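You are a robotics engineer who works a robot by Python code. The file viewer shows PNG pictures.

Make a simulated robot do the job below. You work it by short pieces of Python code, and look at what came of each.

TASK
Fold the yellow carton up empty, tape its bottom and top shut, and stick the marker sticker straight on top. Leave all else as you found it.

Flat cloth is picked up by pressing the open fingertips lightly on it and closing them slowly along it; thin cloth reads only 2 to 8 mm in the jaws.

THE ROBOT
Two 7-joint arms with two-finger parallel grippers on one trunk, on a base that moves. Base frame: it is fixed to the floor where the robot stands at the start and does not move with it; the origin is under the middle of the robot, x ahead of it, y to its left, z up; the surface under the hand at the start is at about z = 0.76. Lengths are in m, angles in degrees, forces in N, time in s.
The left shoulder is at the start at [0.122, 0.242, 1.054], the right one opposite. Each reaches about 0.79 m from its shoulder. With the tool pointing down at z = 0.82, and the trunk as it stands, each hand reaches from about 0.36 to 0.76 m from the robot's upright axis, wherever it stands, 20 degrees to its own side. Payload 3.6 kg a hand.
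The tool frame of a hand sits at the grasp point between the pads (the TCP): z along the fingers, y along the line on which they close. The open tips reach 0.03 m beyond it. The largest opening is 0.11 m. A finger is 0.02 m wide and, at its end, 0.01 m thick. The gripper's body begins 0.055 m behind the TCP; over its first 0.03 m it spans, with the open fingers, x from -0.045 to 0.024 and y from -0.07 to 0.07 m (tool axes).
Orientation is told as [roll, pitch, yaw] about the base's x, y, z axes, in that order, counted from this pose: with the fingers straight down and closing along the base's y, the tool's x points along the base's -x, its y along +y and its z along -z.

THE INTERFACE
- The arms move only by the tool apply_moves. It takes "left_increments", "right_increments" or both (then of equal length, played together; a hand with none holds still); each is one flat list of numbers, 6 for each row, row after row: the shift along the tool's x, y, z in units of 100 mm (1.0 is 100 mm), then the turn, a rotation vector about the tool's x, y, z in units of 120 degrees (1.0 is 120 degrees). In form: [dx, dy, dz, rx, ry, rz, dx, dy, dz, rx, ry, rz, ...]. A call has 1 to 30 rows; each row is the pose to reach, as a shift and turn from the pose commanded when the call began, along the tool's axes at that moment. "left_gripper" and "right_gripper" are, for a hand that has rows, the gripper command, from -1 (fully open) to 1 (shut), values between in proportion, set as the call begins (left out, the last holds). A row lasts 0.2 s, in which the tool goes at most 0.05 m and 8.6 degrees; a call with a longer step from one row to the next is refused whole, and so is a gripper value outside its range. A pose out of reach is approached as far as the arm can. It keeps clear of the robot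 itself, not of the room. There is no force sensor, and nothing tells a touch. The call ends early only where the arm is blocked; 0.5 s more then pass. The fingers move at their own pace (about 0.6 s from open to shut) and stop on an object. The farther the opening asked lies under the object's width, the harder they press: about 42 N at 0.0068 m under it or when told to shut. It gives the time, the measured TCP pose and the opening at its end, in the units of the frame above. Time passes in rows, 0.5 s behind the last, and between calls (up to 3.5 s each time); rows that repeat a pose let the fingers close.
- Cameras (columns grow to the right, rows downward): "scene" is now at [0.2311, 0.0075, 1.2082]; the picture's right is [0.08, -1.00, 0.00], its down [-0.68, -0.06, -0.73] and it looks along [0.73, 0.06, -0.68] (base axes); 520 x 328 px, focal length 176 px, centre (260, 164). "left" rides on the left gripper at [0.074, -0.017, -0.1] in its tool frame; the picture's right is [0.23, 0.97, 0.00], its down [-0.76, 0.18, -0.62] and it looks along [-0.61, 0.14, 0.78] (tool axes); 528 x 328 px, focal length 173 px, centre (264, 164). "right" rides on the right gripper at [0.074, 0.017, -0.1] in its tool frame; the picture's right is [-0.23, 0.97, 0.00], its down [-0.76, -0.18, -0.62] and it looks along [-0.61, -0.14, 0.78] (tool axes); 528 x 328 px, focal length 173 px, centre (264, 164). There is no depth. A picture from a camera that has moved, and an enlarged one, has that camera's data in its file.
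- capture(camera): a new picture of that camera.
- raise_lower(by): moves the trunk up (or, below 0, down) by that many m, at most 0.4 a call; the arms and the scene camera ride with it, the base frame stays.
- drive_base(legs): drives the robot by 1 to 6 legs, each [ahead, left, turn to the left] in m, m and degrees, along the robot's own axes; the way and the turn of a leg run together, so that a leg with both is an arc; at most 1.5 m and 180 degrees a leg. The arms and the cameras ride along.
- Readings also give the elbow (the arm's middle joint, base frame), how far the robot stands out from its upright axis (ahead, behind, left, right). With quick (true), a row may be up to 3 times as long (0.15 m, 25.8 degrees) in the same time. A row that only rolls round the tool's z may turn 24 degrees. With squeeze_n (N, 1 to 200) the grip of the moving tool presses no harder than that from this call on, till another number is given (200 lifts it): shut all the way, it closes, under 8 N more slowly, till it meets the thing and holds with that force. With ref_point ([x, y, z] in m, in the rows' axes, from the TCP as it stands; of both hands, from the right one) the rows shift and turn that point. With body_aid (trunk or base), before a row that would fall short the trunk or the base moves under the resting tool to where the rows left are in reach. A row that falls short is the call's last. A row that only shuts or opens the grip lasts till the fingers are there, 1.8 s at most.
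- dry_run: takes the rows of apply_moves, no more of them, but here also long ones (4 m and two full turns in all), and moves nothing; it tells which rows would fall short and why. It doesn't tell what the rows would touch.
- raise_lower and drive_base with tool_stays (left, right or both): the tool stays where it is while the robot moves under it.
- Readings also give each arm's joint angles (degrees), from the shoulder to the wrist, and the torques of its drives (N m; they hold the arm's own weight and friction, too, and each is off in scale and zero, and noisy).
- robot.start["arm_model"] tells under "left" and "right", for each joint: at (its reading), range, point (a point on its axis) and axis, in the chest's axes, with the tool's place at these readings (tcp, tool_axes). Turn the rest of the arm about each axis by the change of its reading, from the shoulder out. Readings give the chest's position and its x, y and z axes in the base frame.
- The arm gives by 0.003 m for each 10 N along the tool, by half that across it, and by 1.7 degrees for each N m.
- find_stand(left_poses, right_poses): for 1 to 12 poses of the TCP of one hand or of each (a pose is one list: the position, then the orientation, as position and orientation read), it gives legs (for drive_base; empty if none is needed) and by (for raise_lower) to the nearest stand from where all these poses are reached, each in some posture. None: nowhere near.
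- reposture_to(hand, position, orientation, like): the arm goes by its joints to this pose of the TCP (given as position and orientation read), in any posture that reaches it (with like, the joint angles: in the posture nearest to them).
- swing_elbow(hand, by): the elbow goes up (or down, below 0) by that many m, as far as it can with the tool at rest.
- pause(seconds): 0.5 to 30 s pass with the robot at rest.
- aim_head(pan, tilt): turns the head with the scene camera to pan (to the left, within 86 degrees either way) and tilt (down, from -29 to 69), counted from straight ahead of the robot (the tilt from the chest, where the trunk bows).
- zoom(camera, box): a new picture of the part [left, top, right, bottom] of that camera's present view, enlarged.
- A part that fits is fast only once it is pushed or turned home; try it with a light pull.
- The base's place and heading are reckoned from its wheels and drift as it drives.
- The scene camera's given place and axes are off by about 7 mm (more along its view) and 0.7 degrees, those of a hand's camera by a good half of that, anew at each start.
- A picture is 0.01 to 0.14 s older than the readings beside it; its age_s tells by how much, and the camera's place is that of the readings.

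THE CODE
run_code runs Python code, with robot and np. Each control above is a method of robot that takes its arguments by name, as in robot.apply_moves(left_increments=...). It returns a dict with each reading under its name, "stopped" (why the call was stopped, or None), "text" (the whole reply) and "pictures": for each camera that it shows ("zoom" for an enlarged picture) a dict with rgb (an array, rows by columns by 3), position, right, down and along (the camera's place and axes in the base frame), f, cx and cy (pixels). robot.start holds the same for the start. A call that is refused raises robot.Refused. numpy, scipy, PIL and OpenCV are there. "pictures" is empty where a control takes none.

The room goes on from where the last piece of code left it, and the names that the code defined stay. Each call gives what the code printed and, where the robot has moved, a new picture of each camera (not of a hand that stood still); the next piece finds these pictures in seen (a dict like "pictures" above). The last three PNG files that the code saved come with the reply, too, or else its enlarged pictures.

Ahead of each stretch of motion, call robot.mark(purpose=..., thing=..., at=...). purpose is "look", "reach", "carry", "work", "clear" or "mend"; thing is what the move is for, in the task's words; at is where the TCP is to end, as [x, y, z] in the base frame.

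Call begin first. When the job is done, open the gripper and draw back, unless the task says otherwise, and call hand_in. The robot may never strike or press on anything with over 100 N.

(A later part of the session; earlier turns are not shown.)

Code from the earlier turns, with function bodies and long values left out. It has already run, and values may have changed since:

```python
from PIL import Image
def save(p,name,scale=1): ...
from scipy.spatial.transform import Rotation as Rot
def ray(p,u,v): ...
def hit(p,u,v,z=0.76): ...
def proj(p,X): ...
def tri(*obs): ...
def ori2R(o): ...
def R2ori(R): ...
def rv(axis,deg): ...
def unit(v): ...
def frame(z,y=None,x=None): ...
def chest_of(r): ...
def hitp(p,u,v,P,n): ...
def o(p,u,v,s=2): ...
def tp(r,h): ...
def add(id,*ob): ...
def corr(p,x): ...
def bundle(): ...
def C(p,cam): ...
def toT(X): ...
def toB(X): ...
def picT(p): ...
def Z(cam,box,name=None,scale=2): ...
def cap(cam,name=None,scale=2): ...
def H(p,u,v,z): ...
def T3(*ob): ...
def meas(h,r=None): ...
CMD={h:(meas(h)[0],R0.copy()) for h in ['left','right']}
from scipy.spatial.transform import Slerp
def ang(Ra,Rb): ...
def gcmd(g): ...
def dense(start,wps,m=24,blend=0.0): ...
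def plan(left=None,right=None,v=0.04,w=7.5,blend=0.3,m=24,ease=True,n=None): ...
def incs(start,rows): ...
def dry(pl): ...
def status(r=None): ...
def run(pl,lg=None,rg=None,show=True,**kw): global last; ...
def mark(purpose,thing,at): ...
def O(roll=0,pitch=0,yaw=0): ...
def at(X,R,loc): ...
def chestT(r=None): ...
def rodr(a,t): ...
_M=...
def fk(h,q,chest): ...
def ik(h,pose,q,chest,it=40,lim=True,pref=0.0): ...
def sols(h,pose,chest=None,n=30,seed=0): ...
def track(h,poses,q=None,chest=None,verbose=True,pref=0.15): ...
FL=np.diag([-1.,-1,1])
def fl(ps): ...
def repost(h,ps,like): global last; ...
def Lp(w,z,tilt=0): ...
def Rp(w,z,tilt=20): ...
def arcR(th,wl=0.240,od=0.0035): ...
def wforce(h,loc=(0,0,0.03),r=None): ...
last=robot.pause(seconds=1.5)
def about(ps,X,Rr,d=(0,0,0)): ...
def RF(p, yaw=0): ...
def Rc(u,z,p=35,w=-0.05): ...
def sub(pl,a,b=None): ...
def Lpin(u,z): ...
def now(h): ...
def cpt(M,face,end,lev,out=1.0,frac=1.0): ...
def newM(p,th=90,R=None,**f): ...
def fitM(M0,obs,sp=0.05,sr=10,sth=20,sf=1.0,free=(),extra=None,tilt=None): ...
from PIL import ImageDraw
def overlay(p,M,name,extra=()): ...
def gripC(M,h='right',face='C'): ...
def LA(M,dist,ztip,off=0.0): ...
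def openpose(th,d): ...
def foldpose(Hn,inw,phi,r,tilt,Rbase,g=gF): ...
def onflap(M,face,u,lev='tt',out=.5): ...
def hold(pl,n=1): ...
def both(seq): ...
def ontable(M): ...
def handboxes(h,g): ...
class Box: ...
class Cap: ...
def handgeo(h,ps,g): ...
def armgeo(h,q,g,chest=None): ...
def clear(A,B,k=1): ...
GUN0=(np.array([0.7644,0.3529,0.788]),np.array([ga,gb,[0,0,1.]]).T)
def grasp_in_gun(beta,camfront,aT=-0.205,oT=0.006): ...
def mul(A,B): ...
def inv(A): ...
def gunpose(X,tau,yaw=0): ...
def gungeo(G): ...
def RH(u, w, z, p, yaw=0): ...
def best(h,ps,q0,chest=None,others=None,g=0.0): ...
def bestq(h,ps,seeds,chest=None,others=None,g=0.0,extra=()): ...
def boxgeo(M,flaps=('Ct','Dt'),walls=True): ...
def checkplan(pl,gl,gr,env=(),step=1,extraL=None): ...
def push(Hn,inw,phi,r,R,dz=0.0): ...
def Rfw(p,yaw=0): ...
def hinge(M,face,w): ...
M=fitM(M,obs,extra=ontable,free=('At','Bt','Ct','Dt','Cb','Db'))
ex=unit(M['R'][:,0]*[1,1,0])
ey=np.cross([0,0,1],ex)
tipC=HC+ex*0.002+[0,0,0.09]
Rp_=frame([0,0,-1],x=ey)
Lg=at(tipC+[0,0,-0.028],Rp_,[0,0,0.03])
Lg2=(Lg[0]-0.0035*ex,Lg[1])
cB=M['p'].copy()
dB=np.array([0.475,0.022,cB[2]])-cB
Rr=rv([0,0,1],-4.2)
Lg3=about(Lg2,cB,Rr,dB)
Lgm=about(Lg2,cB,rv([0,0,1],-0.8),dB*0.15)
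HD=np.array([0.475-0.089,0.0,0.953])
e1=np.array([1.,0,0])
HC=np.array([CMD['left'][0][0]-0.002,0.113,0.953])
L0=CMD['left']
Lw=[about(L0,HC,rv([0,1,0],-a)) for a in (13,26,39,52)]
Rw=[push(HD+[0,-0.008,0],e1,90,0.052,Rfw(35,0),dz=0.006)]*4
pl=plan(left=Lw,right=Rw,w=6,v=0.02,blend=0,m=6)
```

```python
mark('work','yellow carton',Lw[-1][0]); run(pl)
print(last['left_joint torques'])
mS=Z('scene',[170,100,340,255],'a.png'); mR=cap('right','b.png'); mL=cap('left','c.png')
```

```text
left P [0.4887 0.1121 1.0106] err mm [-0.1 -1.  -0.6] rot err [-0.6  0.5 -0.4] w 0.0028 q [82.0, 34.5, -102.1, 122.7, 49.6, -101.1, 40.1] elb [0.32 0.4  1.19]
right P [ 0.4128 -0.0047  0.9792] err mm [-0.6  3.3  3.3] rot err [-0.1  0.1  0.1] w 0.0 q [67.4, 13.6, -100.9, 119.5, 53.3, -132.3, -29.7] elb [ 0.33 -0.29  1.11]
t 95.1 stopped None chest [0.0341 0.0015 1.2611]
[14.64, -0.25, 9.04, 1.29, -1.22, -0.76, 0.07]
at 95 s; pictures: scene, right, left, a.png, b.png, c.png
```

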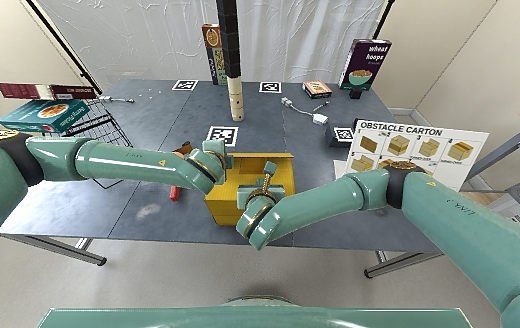

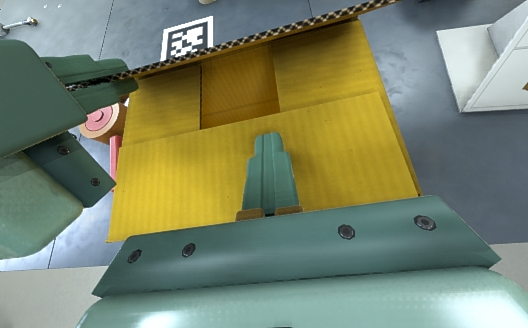

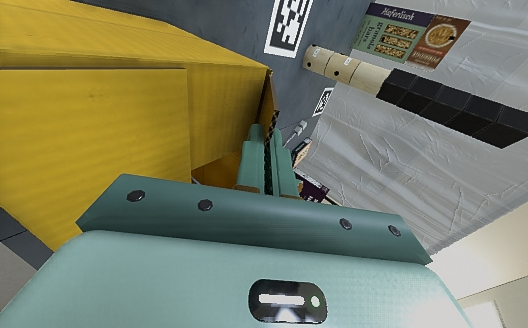

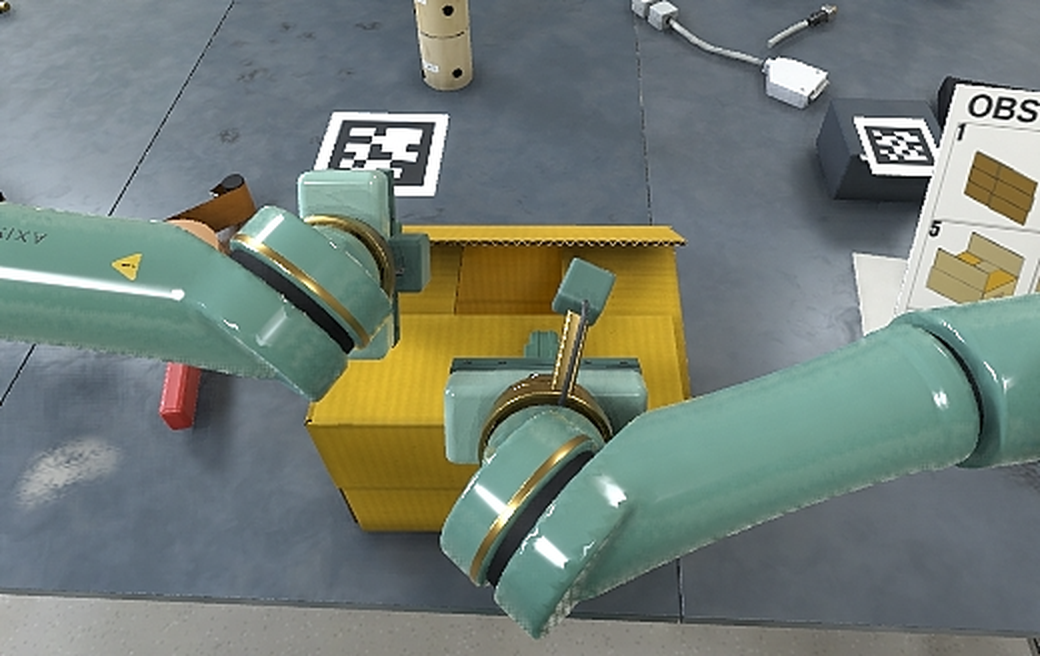

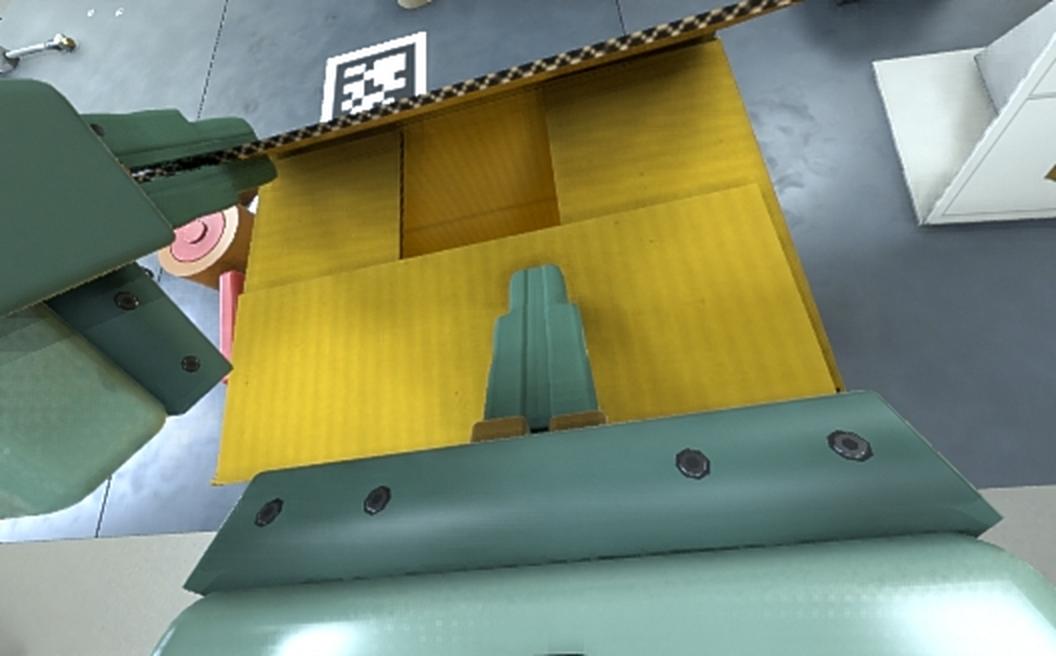

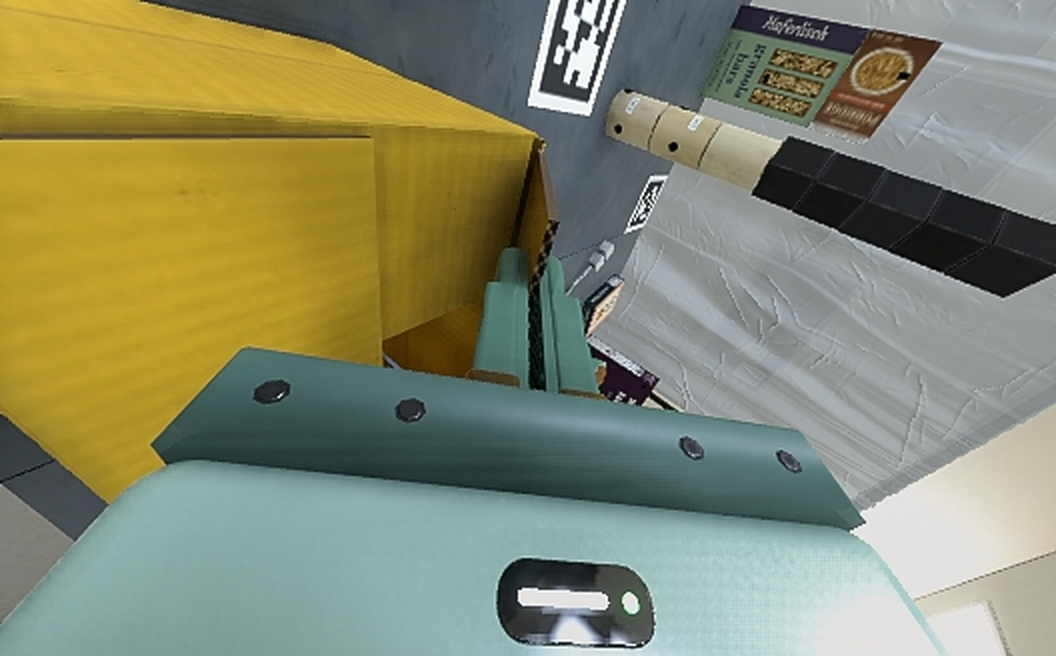

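```python
Rb_=frame([0,0,-1],x=[0,1,0])
Lw=[foldpose(HC,[-1,0,0],p,r_,t,Rb_,g=0.04) for p,r_,t in [(45,0.062,-36),(58,0.063,-19),(72,0.064,-7),(90,0.064,0)]]
Lw[-1]=(Lw[-1][0]+[0,0,-0.005],Lw[-1][1])
pl=plan(left=Lw,w=6,v=0.014,m=8); dry(pl); checkplan(pl,0.04,0); print(Lw[0][0],CMD['left'][0],Lw[-1][0])
mark('work','yellow carton',Lw[-1][0]); run(pl,lg=gcmd(0.04))
mS=Z('scene',[170,100,340,255],'a.png'); mR=cap('right','b.png'); mL=cap('left','c.png')
```

```text
DRY 10 every row is in reach
{'hands': ((0.031, 'l.body', 'r.body'), 0)}
[0.4876 0.113  1.0087] [0.4887 0.1131 1.0112] [0.471 0.113 0.982]
left P [0.4725 0.1118 0.9846] err mm [ 1.5 -1.2  2.6] rot err [-0.5 -0.4  0.1] w 0.0402 q [88.0, 28.5, -95.4, 96.1, 112.3, -97.6, 8.1] elb [0.34 0.36 1.22]
right P [ 0.4111 -0.005   0.9794] err mm [-2.3  3.   3.5] rot err [-0.2  0.1  0. ] w 0.0 q [67.3, 13.6, -101.0, 119.4, 53.3, -132.2, -29.7] elb [ 0.33 -0.28  1.11]
t 97.4 stopped None chest [0.034  0.0017 1.2611]
at 97 s; pictures: scene, left, a.png, b.png, c.png
```

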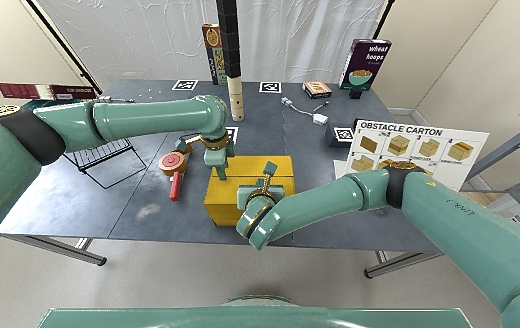

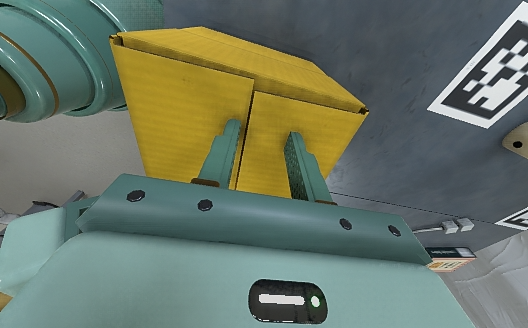

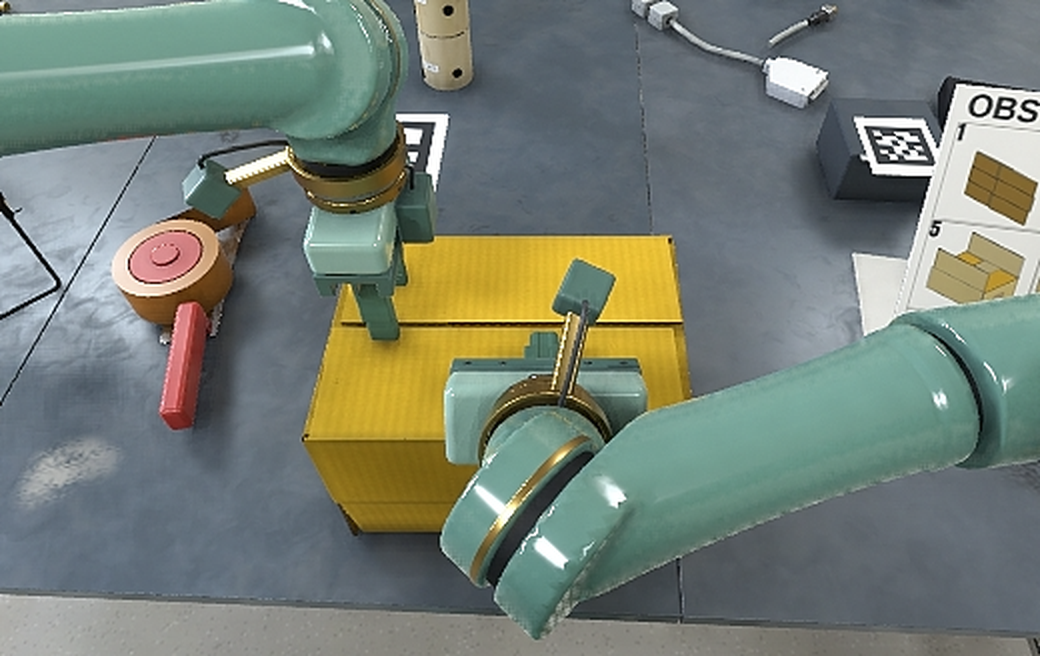

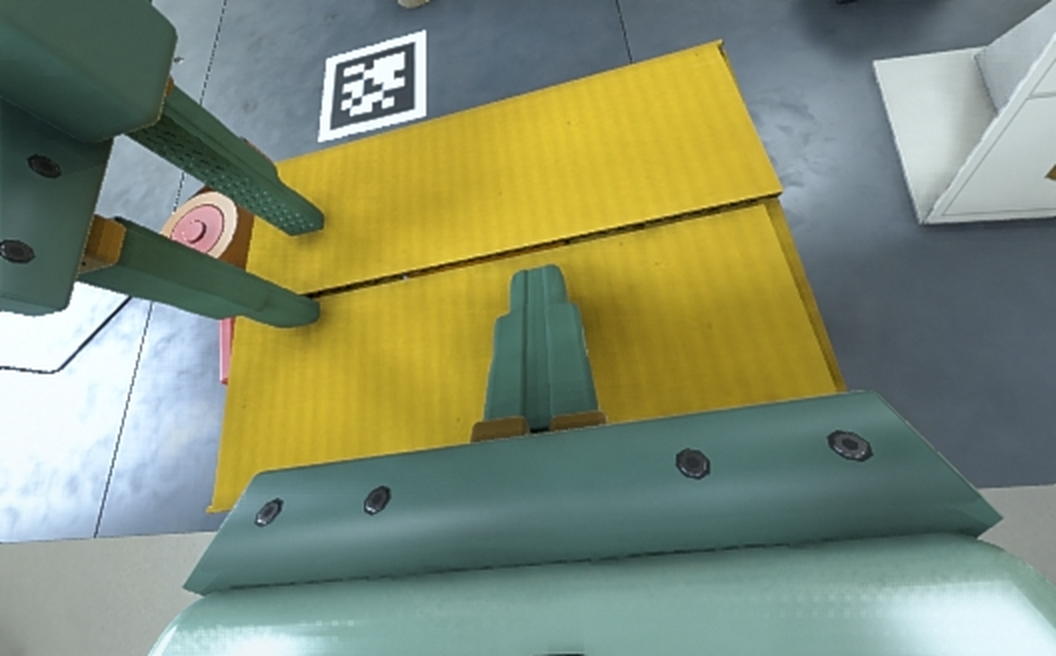

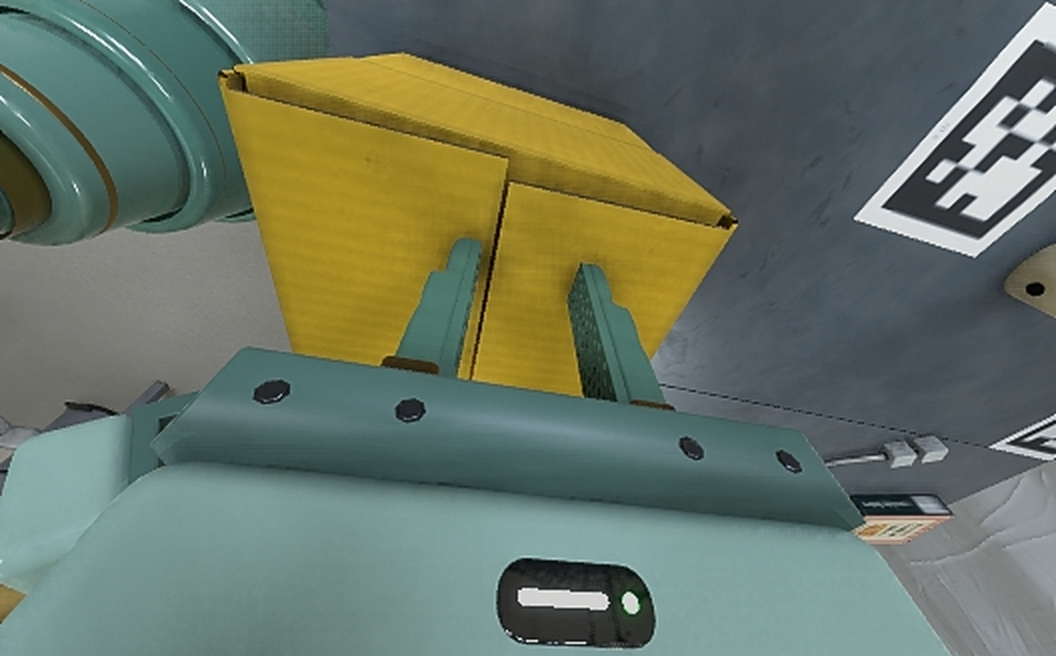

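```python
import inspect
mS=Z('scene',[130,110,390,274],'a.png'); mR=cap('right','b.png'); mL=cap('left','c.png')
```

```text
at 97 s; pictures: a.png, b.png, c.png
```

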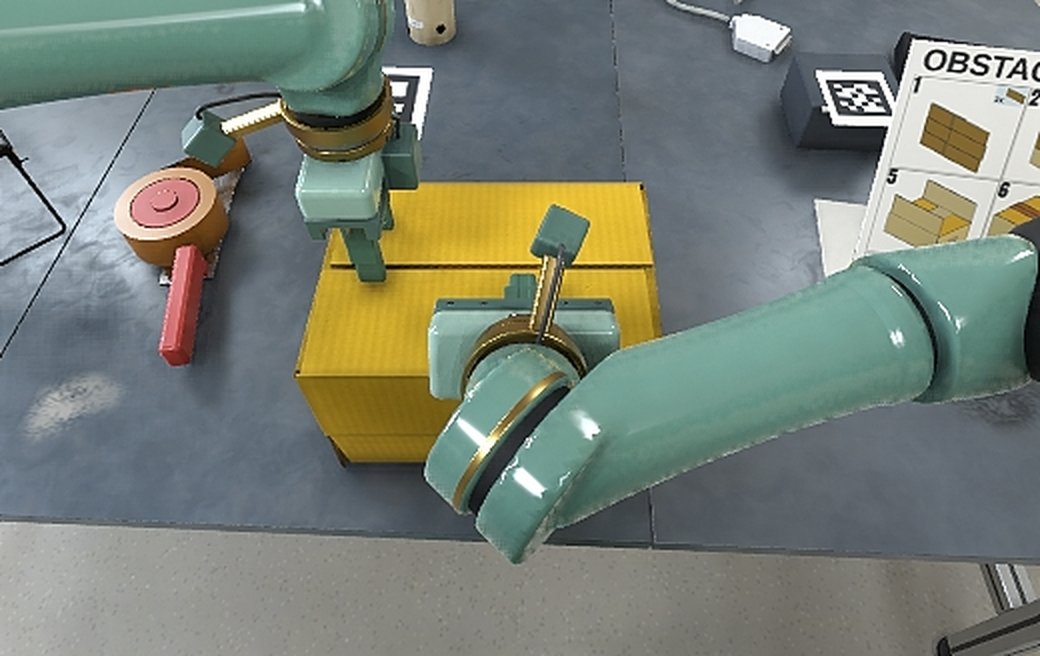

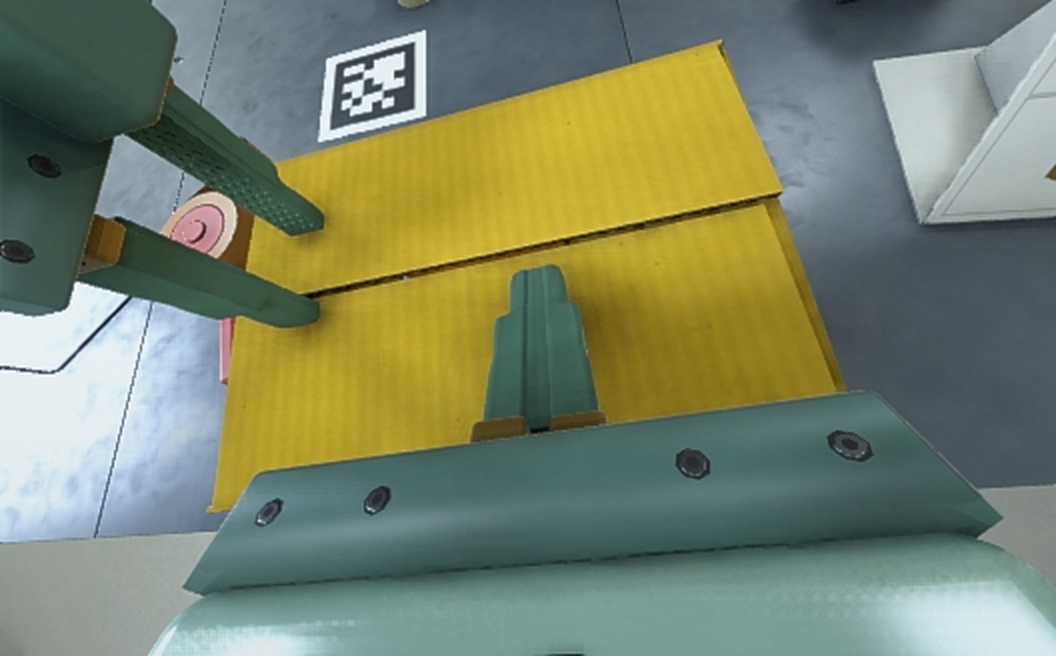

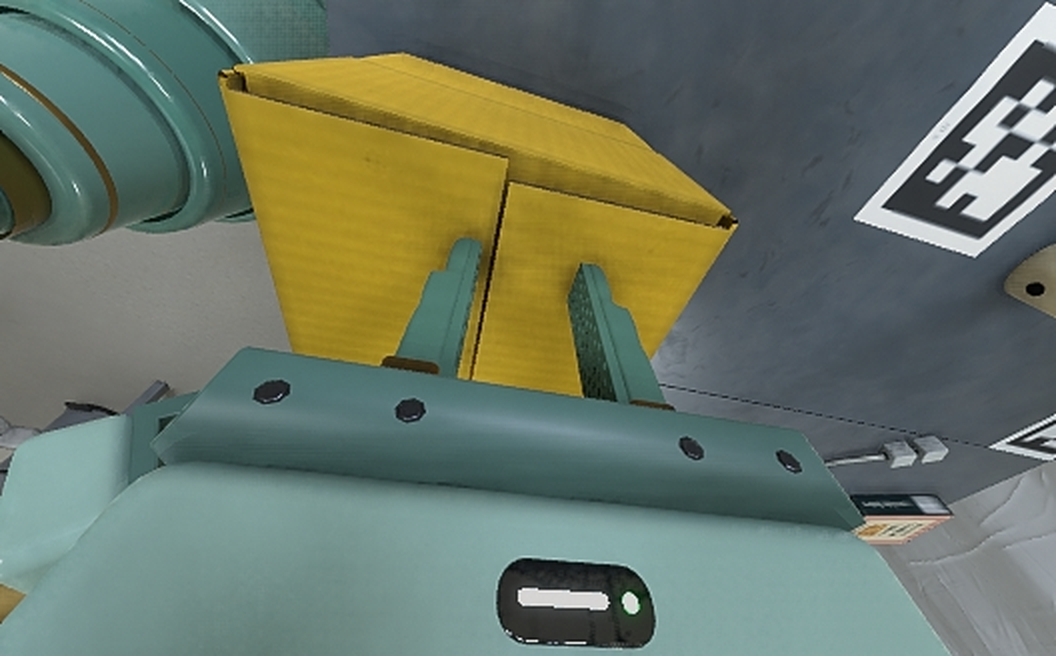

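```python
M=newM([0.465,0.022,0.9025],87.5,At=90,Bt=90,Ct=90,Dt=90)
obs=[(mS,297,375,('D','A','tc')),(mS,646,183,('C','B','tc')),(mS,330,266,('D','A','tt')),(mS,654,265,('C','B','tt')),(mS,348,463,('D','A','bt')),
(mR,208,511,('D','A','tc')),(mR,721,41,('C','B','tc')),(mR,781,193,('C','B','tt')),(mR,765,205,('D','B','tt')),
(mL,219,74,('D','A','tc')),(mL,737,222,('C','A','tc')),(mL,507,157,('D','A','tt')),(mL,511,182,('C','A','tt'))]
M=fitM(M,obs,extra=ontable,free=('Ct','Dt','Cb','Db'))
overlay(mS,M,'a.png');overlay(mR,M,'b.png');overlay(mL,M,'c.png')
for k in [('D','A','tt'),('C','A','tt'),('D','B','tt'),('C','B','tt'),('D','A','tc'),('D','B','tc'),('C','A','tc'),('C','B','tc'),('D','A','bt'),('C','A','bt')]: print(k,cpt(M,*k))
status()
```

```text
fit p [0.4577 0.0205 0.9015] rot [ 0.2  0.2 -0.3] th 88.4 {'At': np.float64(90.0), 'Bt': np.float64(90.0), 'Ct': np.float64(87.8), 'Dt': np.float64(93.6), 'Ab': np.float64(0.0), 'Bb': np.float64(0.0), 'Cb': np.float64(-7.1), 'Db': np.float64(7.0)}
res [0.2 3.4 4.  1.9 3.2 1.1 0.9 3.8 1.4 0.1 1.1 4.  1.9]
('D', 'A', 'tt') [0.4603 0.1524 0.9508]
('C', 'A', 'tt') [0.4574 0.1473 0.9599]
('D', 'B', 'tt') [ 0.4589 -0.1016  0.9498]
('C', 'B', 'tt') [ 0.456  -0.1067  0.9589]
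('D', 'A', 'tc') [0.3663 0.156  0.9534]
('D', 'B', 'tc') [ 0.3648 -0.104   0.9524]
('C', 'A', 'tc') [0.5512 0.1498 0.9526]
('C', 'B', 'tc') [ 0.5497 -0.1102  0.9516]
('D', 'A', 'bt') [0.3765 0.1536 0.7611]
('C', 'A', 'bt') [0.5615 0.1475 0.7612]
left P [0.4725 0.1118 0.9846] err mm [ 1.5 -1.2  2.6] rot err [-0.5 -0.4  0.1] w 0.0402 q [88.0, 28.5, -95.4, 96.1, 112.3, -97.6, 8.1] elb [0.34 0.36 1.22]
right P [ 0.4111 -0.005   0.9794] err mm [-2.3  3.   3.5] rot err [-0.2  0.1  0. ] w 0.0 q [67.3, 13.6, -101.0, 119.4, 53.3, -132.2, -29.7] elb [ 0.33 -0.28  1.11]
t 97.4 stopped None chest [0.034  0.0017 1.2611]
at 97 s; pictures: a.png, b.png, c.png
```

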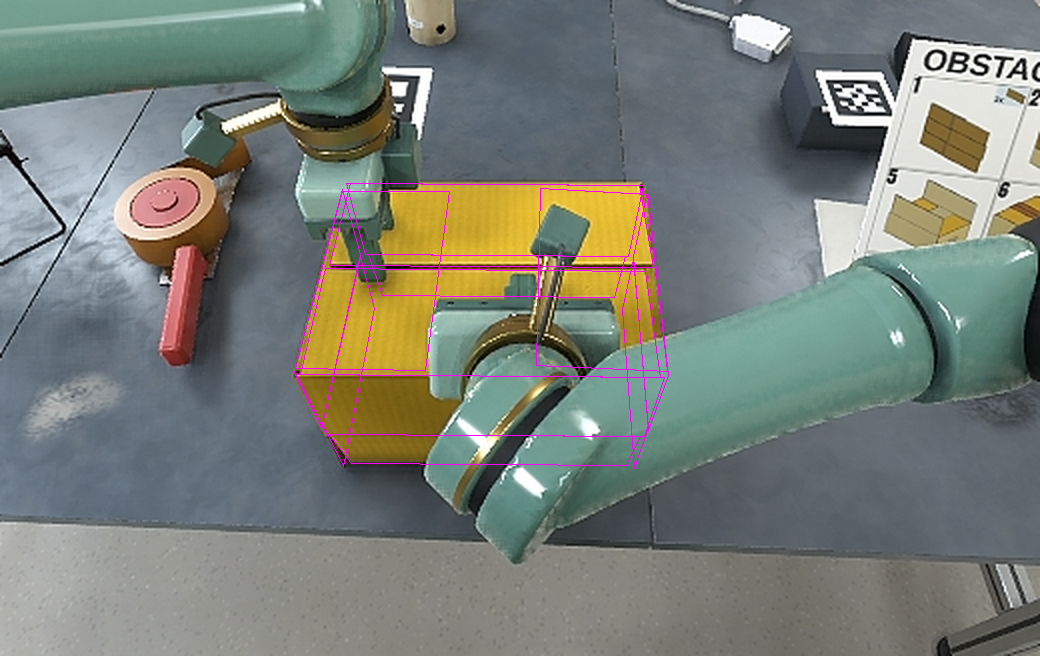

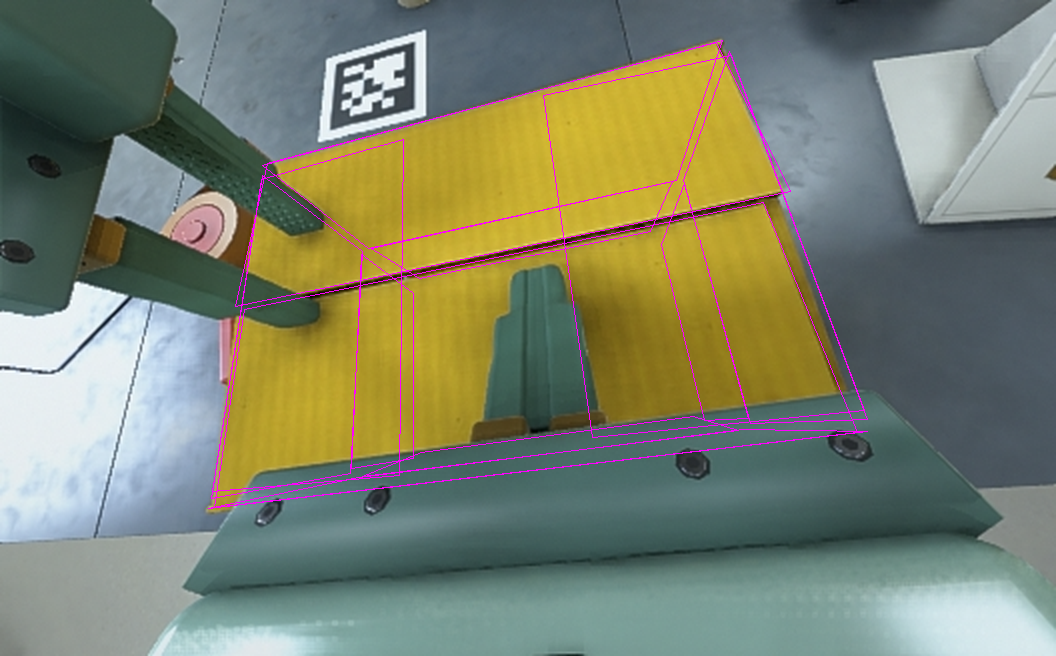

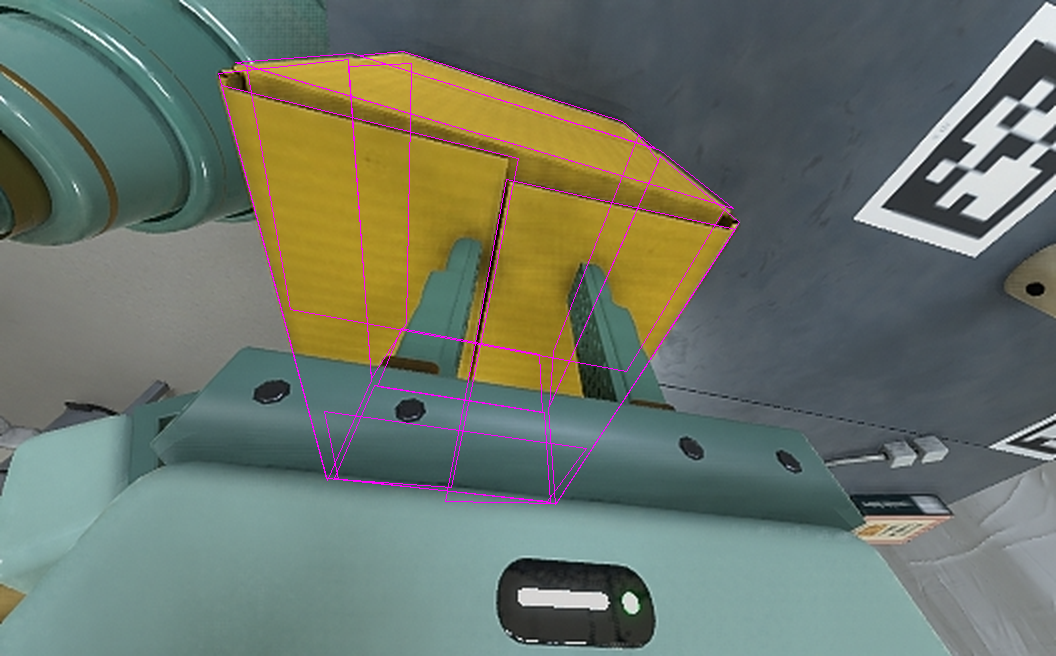

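```python
ZT=0.9545; US=0.4585
qL=last['left_joint angles']; qR=last['right_joint angles']
ch=chestT()
for (p,yaw,g,w0) in [(30,30,0.05,0.04),(30,35,0.05,0.04),(28,40,0.045,0.04),(30,30,0.05,0.025)]:
    hp=RH(US+0.002,w0-0.003,ZT-0.008,p,yaw)
    q,e=track('right',[hp],verbose=False)
    print(p,yaw,g,w0,np.round(q).astype(int),'err %.3f'%e,clear(armgeo('right',q,g),armgeo('left',qL,0.04),2))
GI=grasp_in_gun(60,True,aT=-0.25,oT=0.004)
hp=RH(US+0.002,0.037,ZT-0.008,30,32); qh,_=track('right',[hp],verbose=False)
hp2=RH(US-0.052,0.02,ZT-0.008,32,32); qh2,_=track('right',[hp,hp2],verbose=False); print(np.round(qh2),fk('right',qh2,ch)[2][5])
WB=-0.109;WA=0.154;rr=0.013
seq=[((US,WB-rr-0.02,ZT-0.04),90),((US,WB-rr,ZT-0.05),90),((US,WB-rr,ZT),88),((US,WB,ZT+rr),80),((US,WB+0.04,ZT+rr),70),((US,WB+0.08,ZT+rr),65),((US,0.05,ZT+rr),60),((US,WA,ZT+rr),45),((US,WA+rr,ZT),38),((US,WA+rr,ZT-0.045),35),((US,WA+rr+0.01,ZT-0.05),65)]
q=np.array([42,50,-90,88,-14,-59,-46.])
pick=mul(GUN0,GI); q,e,a,_=ik('left',pick,q,ch); print('pick',pick[0],np.round(q),e)
up=(pick[0]+[0,0,0.2],pick[1]); q,_=track('left',[up],q=q)
mid=mul(gunpose((0.56,0.1,1.05),60),GI); q,_=track('left',[mid],q=q)
mid=mul(gunpose((0.53,-0.14,1.0),85),GI); q,_=track('left',[mid],q=q)
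for X,tau in seq:
    G=gunpose(X,tau); ps=mul(G,GI); q,e=track('left',[ps],q=q,verbose=False)
    A=armgeo('left',q,0.022)+gungeo(G)
    print(np.round(X,3),tau,np.round(ps[0],2),np.round(q).astype(int),'%.3f'%e,clear(A,armgeo('right',qh,0.05))[0],clear(A,armgeo('right',qh2,0.0))[0])
print(_M['left'][5].T)
```

```text
30 30 0.05 0.04 [  73   23 -107  117   20  -80  -66] err 0.000 [(0.029, 'r.f-1', 'l.f-1'), (0.032, 'r.F-1', 'l.F-1')]
30 35 0.05 0.04 [  73   25 -106  117   17  -71  -73] err 0.000 [(0.029, 'r.f-1', 'l.f-1'), (0.034, 'r.f-1', 'l.F-1')]
28 40 0.045 0.04 [  72   28 -106  117   11  -62  -77] err 0.000 [(0.033, 'r.f-1', 'l.f-1'), (0.037, 'r.f-1', 'l.F-1')]
30 30 0.05 0.025 [  74   25 -108  119   19  -79  -66] err 0.000 [(0.044, 'r.f-1', 'l.f-1'), (0.046, 'r.f-1', 'l.F-1')]
[  63.   28. -101.  127.   20.  -86.  -73.] [ 0.2528 -0.076   1.0715]
pick [0.513  0.3416 0.792 ] [ 44.  49. -90.  85. -14. -56. -47.] 2.521630311598368e-06
left 0 [ 52  68 -75 120  20 -70 -72] err 0.000 margin 24 elb [0.16 0.52 1.17]
left 0 [ 129   50 -107   97  -89   66 -144] err 0.245 margin 0 elb [0.24 0.46 1.38]
left 0 [ 126  -16 -103   57 -107   89 -132] err 0.000 margin 6 elb [0.31 0.13 1.4 ]
[ 0.458 -0.142  0.914] 90 [ 0.45 -0.17  1.16] [ 122  -20 -105   72 -115   90 -114] 0.000 (0.037, 'l.cam', 'r.fore') (0.064, 'l.cam', 'r.fore')
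[ 0.458 -0.122  0.904] 90 [ 0.45 -0.15  1.15] [ 122  -16 -106   78 -116   89 -111] 0.000 (0.032, 'l.cam', 'r.fore') (0.058, 'l.cam', 'r.fore')
[ 0.458 -0.122  0.954] 88 [ 0.45 -0.14  1.21] [ 127  -13 -102   79 -113   91 -115] 0.000 (0.041, 'g.nose', 'r.body') (0.056, 'g.nose', 'r.body')
[ 0.458 -0.109  0.968] 80 [ 0.45 -0.09  1.22] [ 127    1 -100   94 -114   84 -106] 0.000 (0.023, 'g.nose', 'r.body') (0.043, 'g.nose', 'r.body')
[ 0.458 -0.069  0.968] 70 [ 0.45 -0.01  1.21] [ 124   21 -100  113 -119   75  -98] 0.000 (-0.01, 'g.nose', 'r.body') (0.031, 'g.roll', 'r.body')
[ 0.458 -0.029  0.968] 65 [0.45 0.05 1.21] [ 121   36  -99  122 -120   71 -100] 0.000 (-0.017, 'g.roll', 'r.cam') (0.026, 'g.nose', 'r.F1')
[0.458 0.05  0.968] 60 [0.45 0.15 1.2 ] [ 115   58  -96  128 -115   67 -114] 0.000 (-0.008, 'g.nose', 'r.f-1') (0.014, 'g.nose', 'r.f1')
[0.458 0.154 0.968] 45 [0.45 0.31 1.16] [  94   87  -85  118  -81   53 -158] 0.000 (0.054, 'g.nose', 'r.f-1') (0.094, 'g.nose', 'r.f-1')
[0.458 0.167 0.954] 38 [0.45 0.35 1.13] [  85   90  -85  112  -61   47 -172] 0.017 (0.067, 'g.nose', 'r.f-1') (0.107, 'g.nose', 'r.f-1')
[0.458 0.167 0.91 ] 35 [0.45 0.36 1.08] [  73   89  -84  107  -47   41 -172] 0.064 (0.075, 'g.nose', 'r.f-1') (0.114, 'g.nose', 'r.f-1')
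[0.458 0.177 0.904] 65 [0.45 0.26 1.14] [  89   74  -76  127 -118   71 -138] 0.000 (0.038, 'g.roll', 'r.F-1') (0.075, 'g.roll', 'r.f-1')
[[ -66.  -23. -147.    2. -164. -164. -172.]
 [ 170.  147.  147.  144.  164.  164.  172.]]
at 97 s; pictures: none, as the robot has not moved
```

```python
res=[]
for p in (25,30,35):
  for yaw in (20,25,30):
    for w0 in (0.045,0.055):
        g=0.055 if yaw<30 else 0.045
        hp=RH(US,w0,ZT,p,yaw); q,e=track('right',[hp],verbose=False)
        RG=handgeo('right',hp,g); c0=clear(RG,armgeo('left',qL,0.04))[0]
        wmax=None
        for w in np.arange(-0.11,0.0,0.01):
            if clear(gungeo(gunpose((US,w,ZT+rr),75)),RG)[0][0]<0.008: break
            wmax=w
        print(p,yaw,w0,'du %.4f'%((g/2+0.005)*np.sin(np.radians(yaw))),np.round(q).astype(int),'wr',np.round(fk('right',q,ch)[2][5],3),c0,wmax)
```

```text
25 20 0.045 du 0.0111 [  71   16 -108  115   22  -99  -51] wr [ 0.275 -0.022  1.056] (0.017, 'r.F-1', 'l.F-1') -0.060000000000000026
25 20 0.055 du 0.0111 [  71   14 -108  114   23  -99  -51] wr [ 0.275 -0.012  1.056] (0.008, 'r.F-1', 'l.F-1') -0.05000000000000003
25 25 0.045 du 0.0137 [  71   19 -108  116   18  -90  -58] wr [ 0.282 -0.037  1.056] (0.018, 'r.f-1', 'l.f-1') -0.08000000000000002
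25 25 0.055 du 0.0137 [  71   17 -107  115   18  -91  -58] wr [ 0.282 -0.027  1.056] (0.008, 'r.f-1', 'l.f-1') -0.07000000000000002
25 30 0.045 du 0.0137 [  73   21 -109  117   14  -82  -61] wr [ 0.289 -0.053  1.056] (0.024, 'r.f-1', 'l.f-1') -0.09000000000000001
25 30 0.055 du 0.0137 [  72   20 -109  116   15  -83  -61] wr [ 0.289 -0.043  1.056] (0.014, 'r.f-1', 'l.f-1') -0.08000000000000002
30 20 0.045 du 0.0111 [  72   16 -106  115   29  -98  -55] wr [ 0.284 -0.018  1.073] (0.016, 'r.F-1', 'l.F-1') -0.07000000000000002
30 20 0.055 du 0.0111 [  72   14 -106  114   30  -98  -55] wr [ 0.284 -0.008  1.073] (0.006, 'r.F-1', 'l.F-1') -0.060000000000000026
30 25 0.045 du 0.0137 [  72   19 -105  117   25  -90  -61] wr [ 0.29  -0.033  1.073] (0.018, 'r.f-1', 'l.f-1') -0.08000000000000002
30 25 0.055 du 0.0137 [  72   17 -105  115   26  -90  -61] wr [ 0.29  -0.023  1.073] (0.008, 'r.f-1', 'l.f-1') -0.07000000000000002
30 30 0.045 du 0.0137 [  74   21 -107  117   22  -82  -66] wr [ 0.298 -0.048  1.073] (0.023, 'r.f-1', 'l.f-1') -0.09000000000000001
30 30 0.055 du 0.0137 [  74   19 -106  116   23  -82  -66] wr [ 0.298 -0.038  1.073] (0.013, 'r.f-1', 'l.f-1') -0.08000000000000002
35 20 0.045 du 0.0111 [  73   16 -103  115   37  -97  -58] wr [ 0.295 -0.015  1.089] (0.015, 'r.F-1', 'l.F-1') -0.08000000000000002
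35 20 0.055 du 0.0111 [  73   14 -103  114   37  -97  -58] wr [ 0.295 -0.005  1.089] (0.005, 'r.F-1', 'l.F-1') -0.07000000000000002
35 25 0.045 du 0.0137 [  73   18 -103  116   33  -89  -65] wr [ 0.3   -0.029  1.089] (0.017, 'r.F-1', 'l.F-1') -0.08000000000000002
35 25 0.055 du 0.0137 [  73   17 -103  115   34  -90  -65] wr [ 0.3   -0.019  1.089] (0.007, 'r.f-1', 'l.f-1') -0.07000000000000002
35 30 0.045 du 0.0137 [  75   21 -104  117   31  -81  -70] wr [ 0.307 -0.042  1.089] (0.022, 'r.f-1', 'l.f-1') -0.09000000000000001
35 30 0.055 du 0.0137 [  75   19 -104  115   31  -82  -70] wr [ 0.307 -0.032  1.089] (0.012, 'r.f-1', 'l.f-1') -0.08000000000000002
at 97 s; pictures: none, as the robot has not moved
```

```python
gH=0.056
offR=np.array([-0.002,0.003,0])
def RHc(u,w,z,p,yaw): 
    P,R=RH(u,w,z,p,yaw); return (P-offR,R)
hp=RHc(US,0.040,ZT-0.008,27,22)
w1=(CMD['right'][0]+[0.002,0.004,0.016],CMD['right'][1])
w2=RHc(US,0.040,ZT+0.010,27,22)
pl=plan(right=[w1,w2,hp],v=0.025,w=7)
checkplan(pl,0.04,gH); dry(pl)
mark('work','long flaps of the yellow carton (hold them shut)',hp[0])
run(pl,rg=gcmd(gH))
mS=Z('scene',[130,110,390,274],'a.png'); mR=cap('right','b.png'); mL=cap('left','c.png')
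```

```text
{'hands': ((0.027, 'l.F-1', 'r.F-1'), 4)}
DRY 6 every row is in reach
left P [0.4708 0.1115 0.9841] err mm [-0.2 -1.5  2.1] rot err [-0.4 -0.2  0.1] w 0.0397 q [87.7, 28.5, -95.5, 95.9, 112.2, -97.5, 8.0] elb [0.34 0.37 1.22]
right P [0.4385 0.0317 0.9763] err mm [-1.4  3.   7.3] rot err [ 0.1 -0.6 -0. ] w 0.056 q [79.3, 14.7, -115.4, 116.2, 25.6, -95.9, -45.9] elb [ 0.35 -0.3   1.16]
t 99.0 stopped None chest [0.0328 0.0013 1.2602]
at 99 s; pictures: scene, right, a.png, b.png, c.png
```

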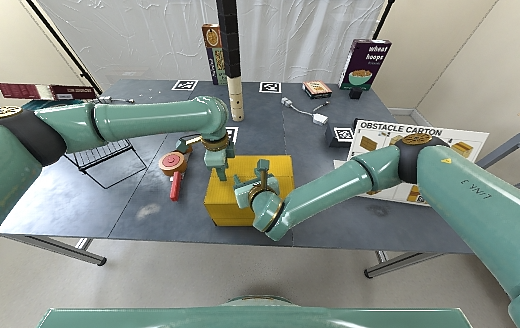

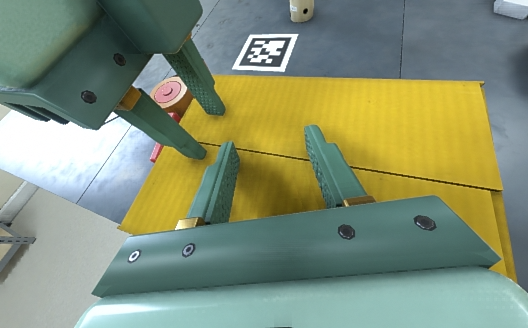

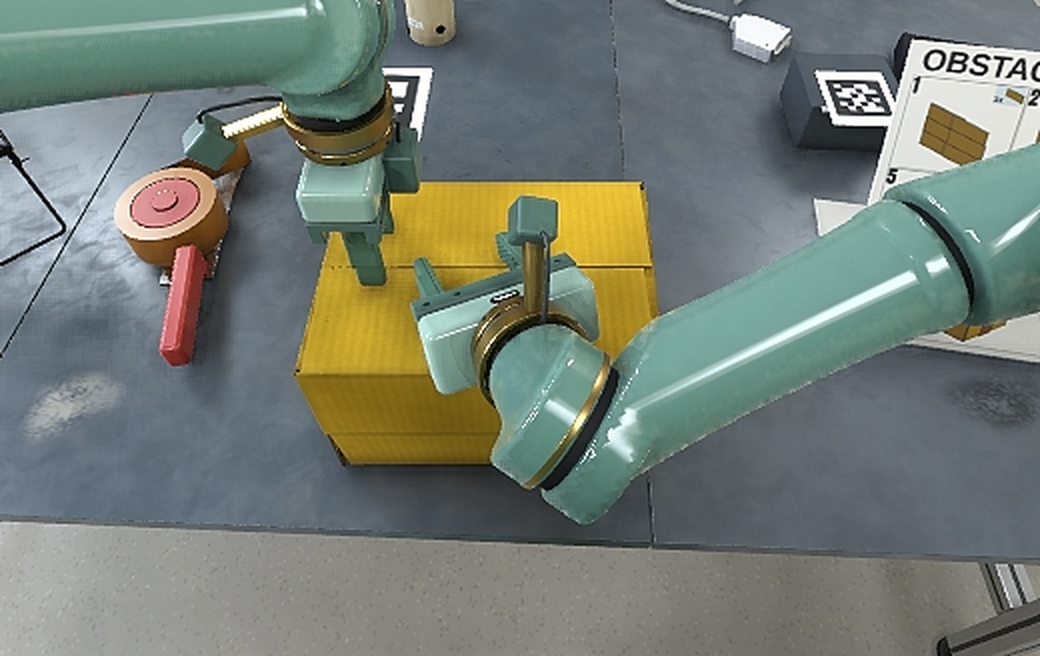

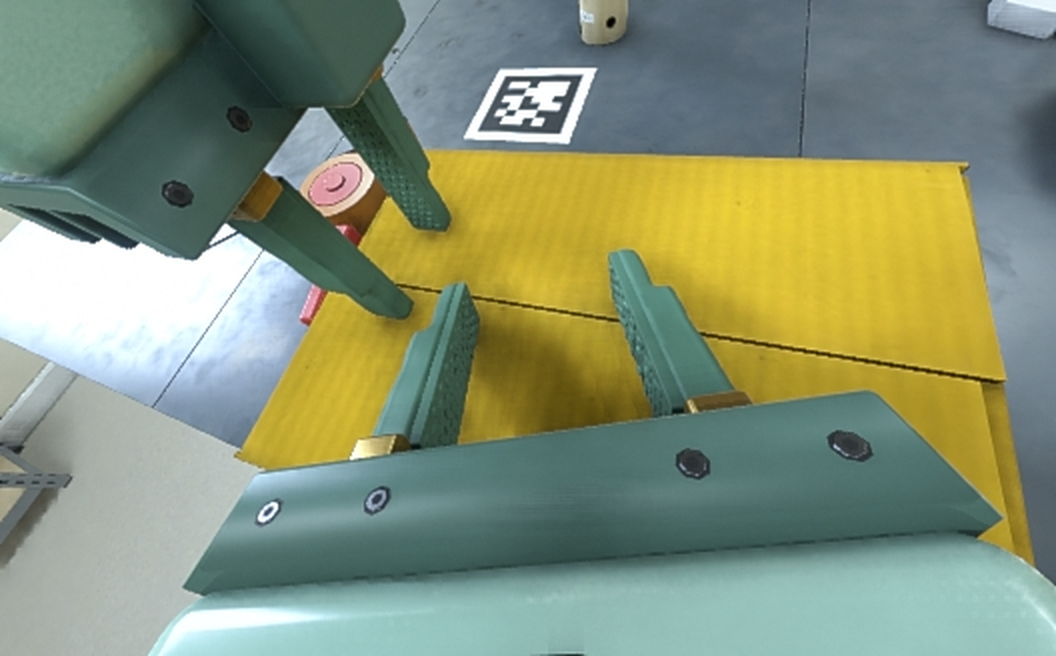

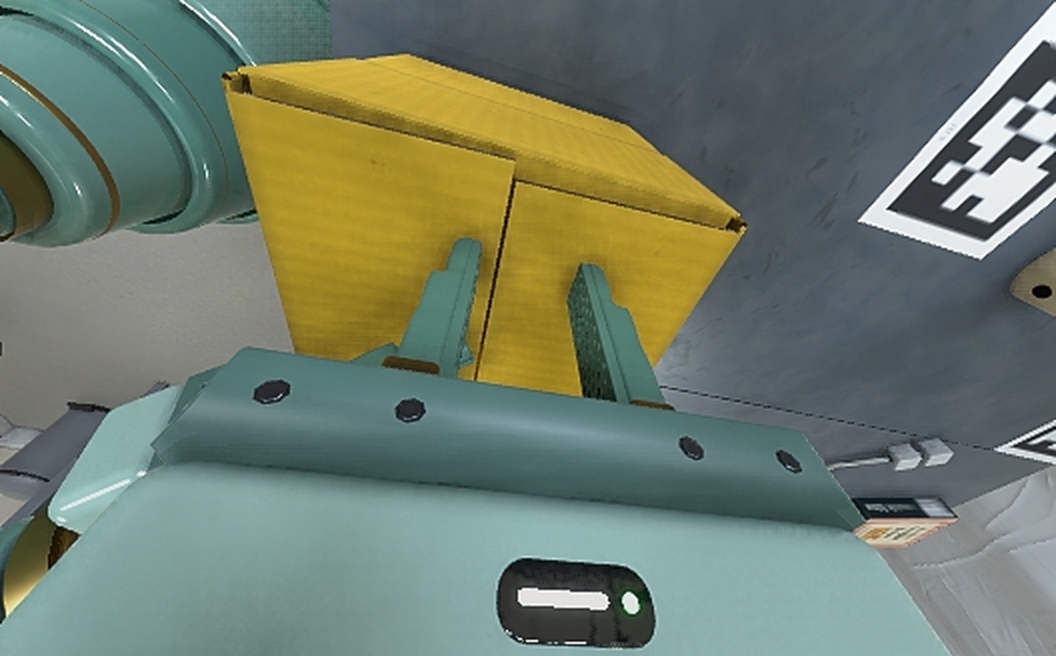

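```python
pick=mul(GUN0,GI)
pre=(pick[0]-0.07*pick[1][:,2]+[0,0,0.025],pick[1])
P0,R0=CMD['left']
sl=Slerp([0,1],Rot.from_matrix([R0,pick[1]]))
w1=(P0+[0,0.015,0.03],R0)
w2=(np.array([0.47,0.27,1.02]),sl(0.45).as_matrix())
w3=(np.array([0.455,0.335,0.92]),sl(0.85).as_matrix())
pl=plan(left=[w1,w2,w3,pre],v=0.045,w=8.2)
env=boxgeo(M,flaps=('Ct','Dt','Ab','Bb','Cb','Db'))+gungeo(GUN0)
checkplan(sub(pl,2),0.06,gH,env); track('left',[w1,w2,w3,pre,pick]); dry(pl)
```

```text
{'hands': ((0.093, 'l.conn', 'r.body'), 0), 'left': ((0.03, 'l.f-1', 'g.handle'), 11)}
left 0 [  90   31  -93   98  116 -102    9] err 0.000 margin 46 elb [0.33 0.38 1.23]
left 1 [  86   53  -94  120   87 -109  -19] err 0.000 margin 23 elb [0.26 0.47 1.22]
left 2 [ 58  66 -94 121  22 -81 -47] err 0.000 margin 19 elb [0.18 0.51 1.16]
left 3 [ 44  61 -92 109  -6 -70 -48] err 0.000 margin 26 elb [0.16 0.5  1.12]
left 4 [ 42  49 -87  85 -14 -55 -50] err 0.000 margin 42 elb [0.19 0.46 1.08]
DRY 14 every row is in reach
at 99 s; pictures: scene
```

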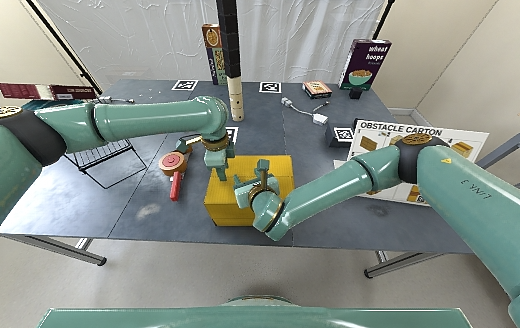

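```python
mark('reach','tape gun',pick[0])
run(pl,lg=gcmd(0.06))
gS=Z('scene',[130,110,260,210],'a.png'); gL=cap('left','b.png'); mR=cap('right','c.png')
def drawgun(p,G,name):
    im=Image.fromarray(p['rgb']);im=im.resize((im.width*2,im.height*2),Image.LANCZOS);dr=ImageDraw.Draw(im)
    def ln(pts,c=(0,255,0)):
        X=[G[0]+G[1]@np.array(x) for x in pts]
        if min((x-p['position'])@p['along'] for x in X)<0.02: return
        dr.line([tuple(proj(p,x)*2) for x in X],fill=c,width=1)
    for o in (0.017,-0.017): ln([[-0.294,0.018,o],[-0.166,0.018,o],[-0.166,0.04,o],[-0.294,0.04,o],[-0.294,0.018,o]])
    t=np.linspace(0,2*np.pi,40)
    ln([[-0.107+0.054*np.cos(x),0.058+0.054*np.sin(x),0.025] for x in t])
    for o in (0.025,-0.025): ln([[0.013*np.cos(x),0.013*np.sin(x),o] for x in t])
    ln([[-0.007,0.028,0.025],[-0.007,0.028,-0.025]],(0,0,255))
    im.save(name)
drawgun(gS,GUN0,'a.png');drawgun(gL,GUN0,'b.png')
```

```text
left P [0.4549 0.3318 0.8489] err mm [ 1.7 -0.1 -3.1] rot err [ 76.4  12.2 -45.1] w 0.0595 q [64.8, 57.4, -118.9, 108.2, -2.9, -75.8, -33.1] elb [0.21 0.49 1.15]
right P [0.4385 0.0319 0.9763] err mm [-1.4  3.2  7.3] rot err [ 74.7  29.5 -40.2] w 0.056 q [79.2, 14.8, -115.5, 116.3, 25.4, -95.9, -45.8] elb [ 0.35 -0.29  1.16]
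t 102.9 stopped None chest [0.0331 0.0015 1.26  ]
at 103 s; pictures: scene, left, c.png, a.png, b.png
```

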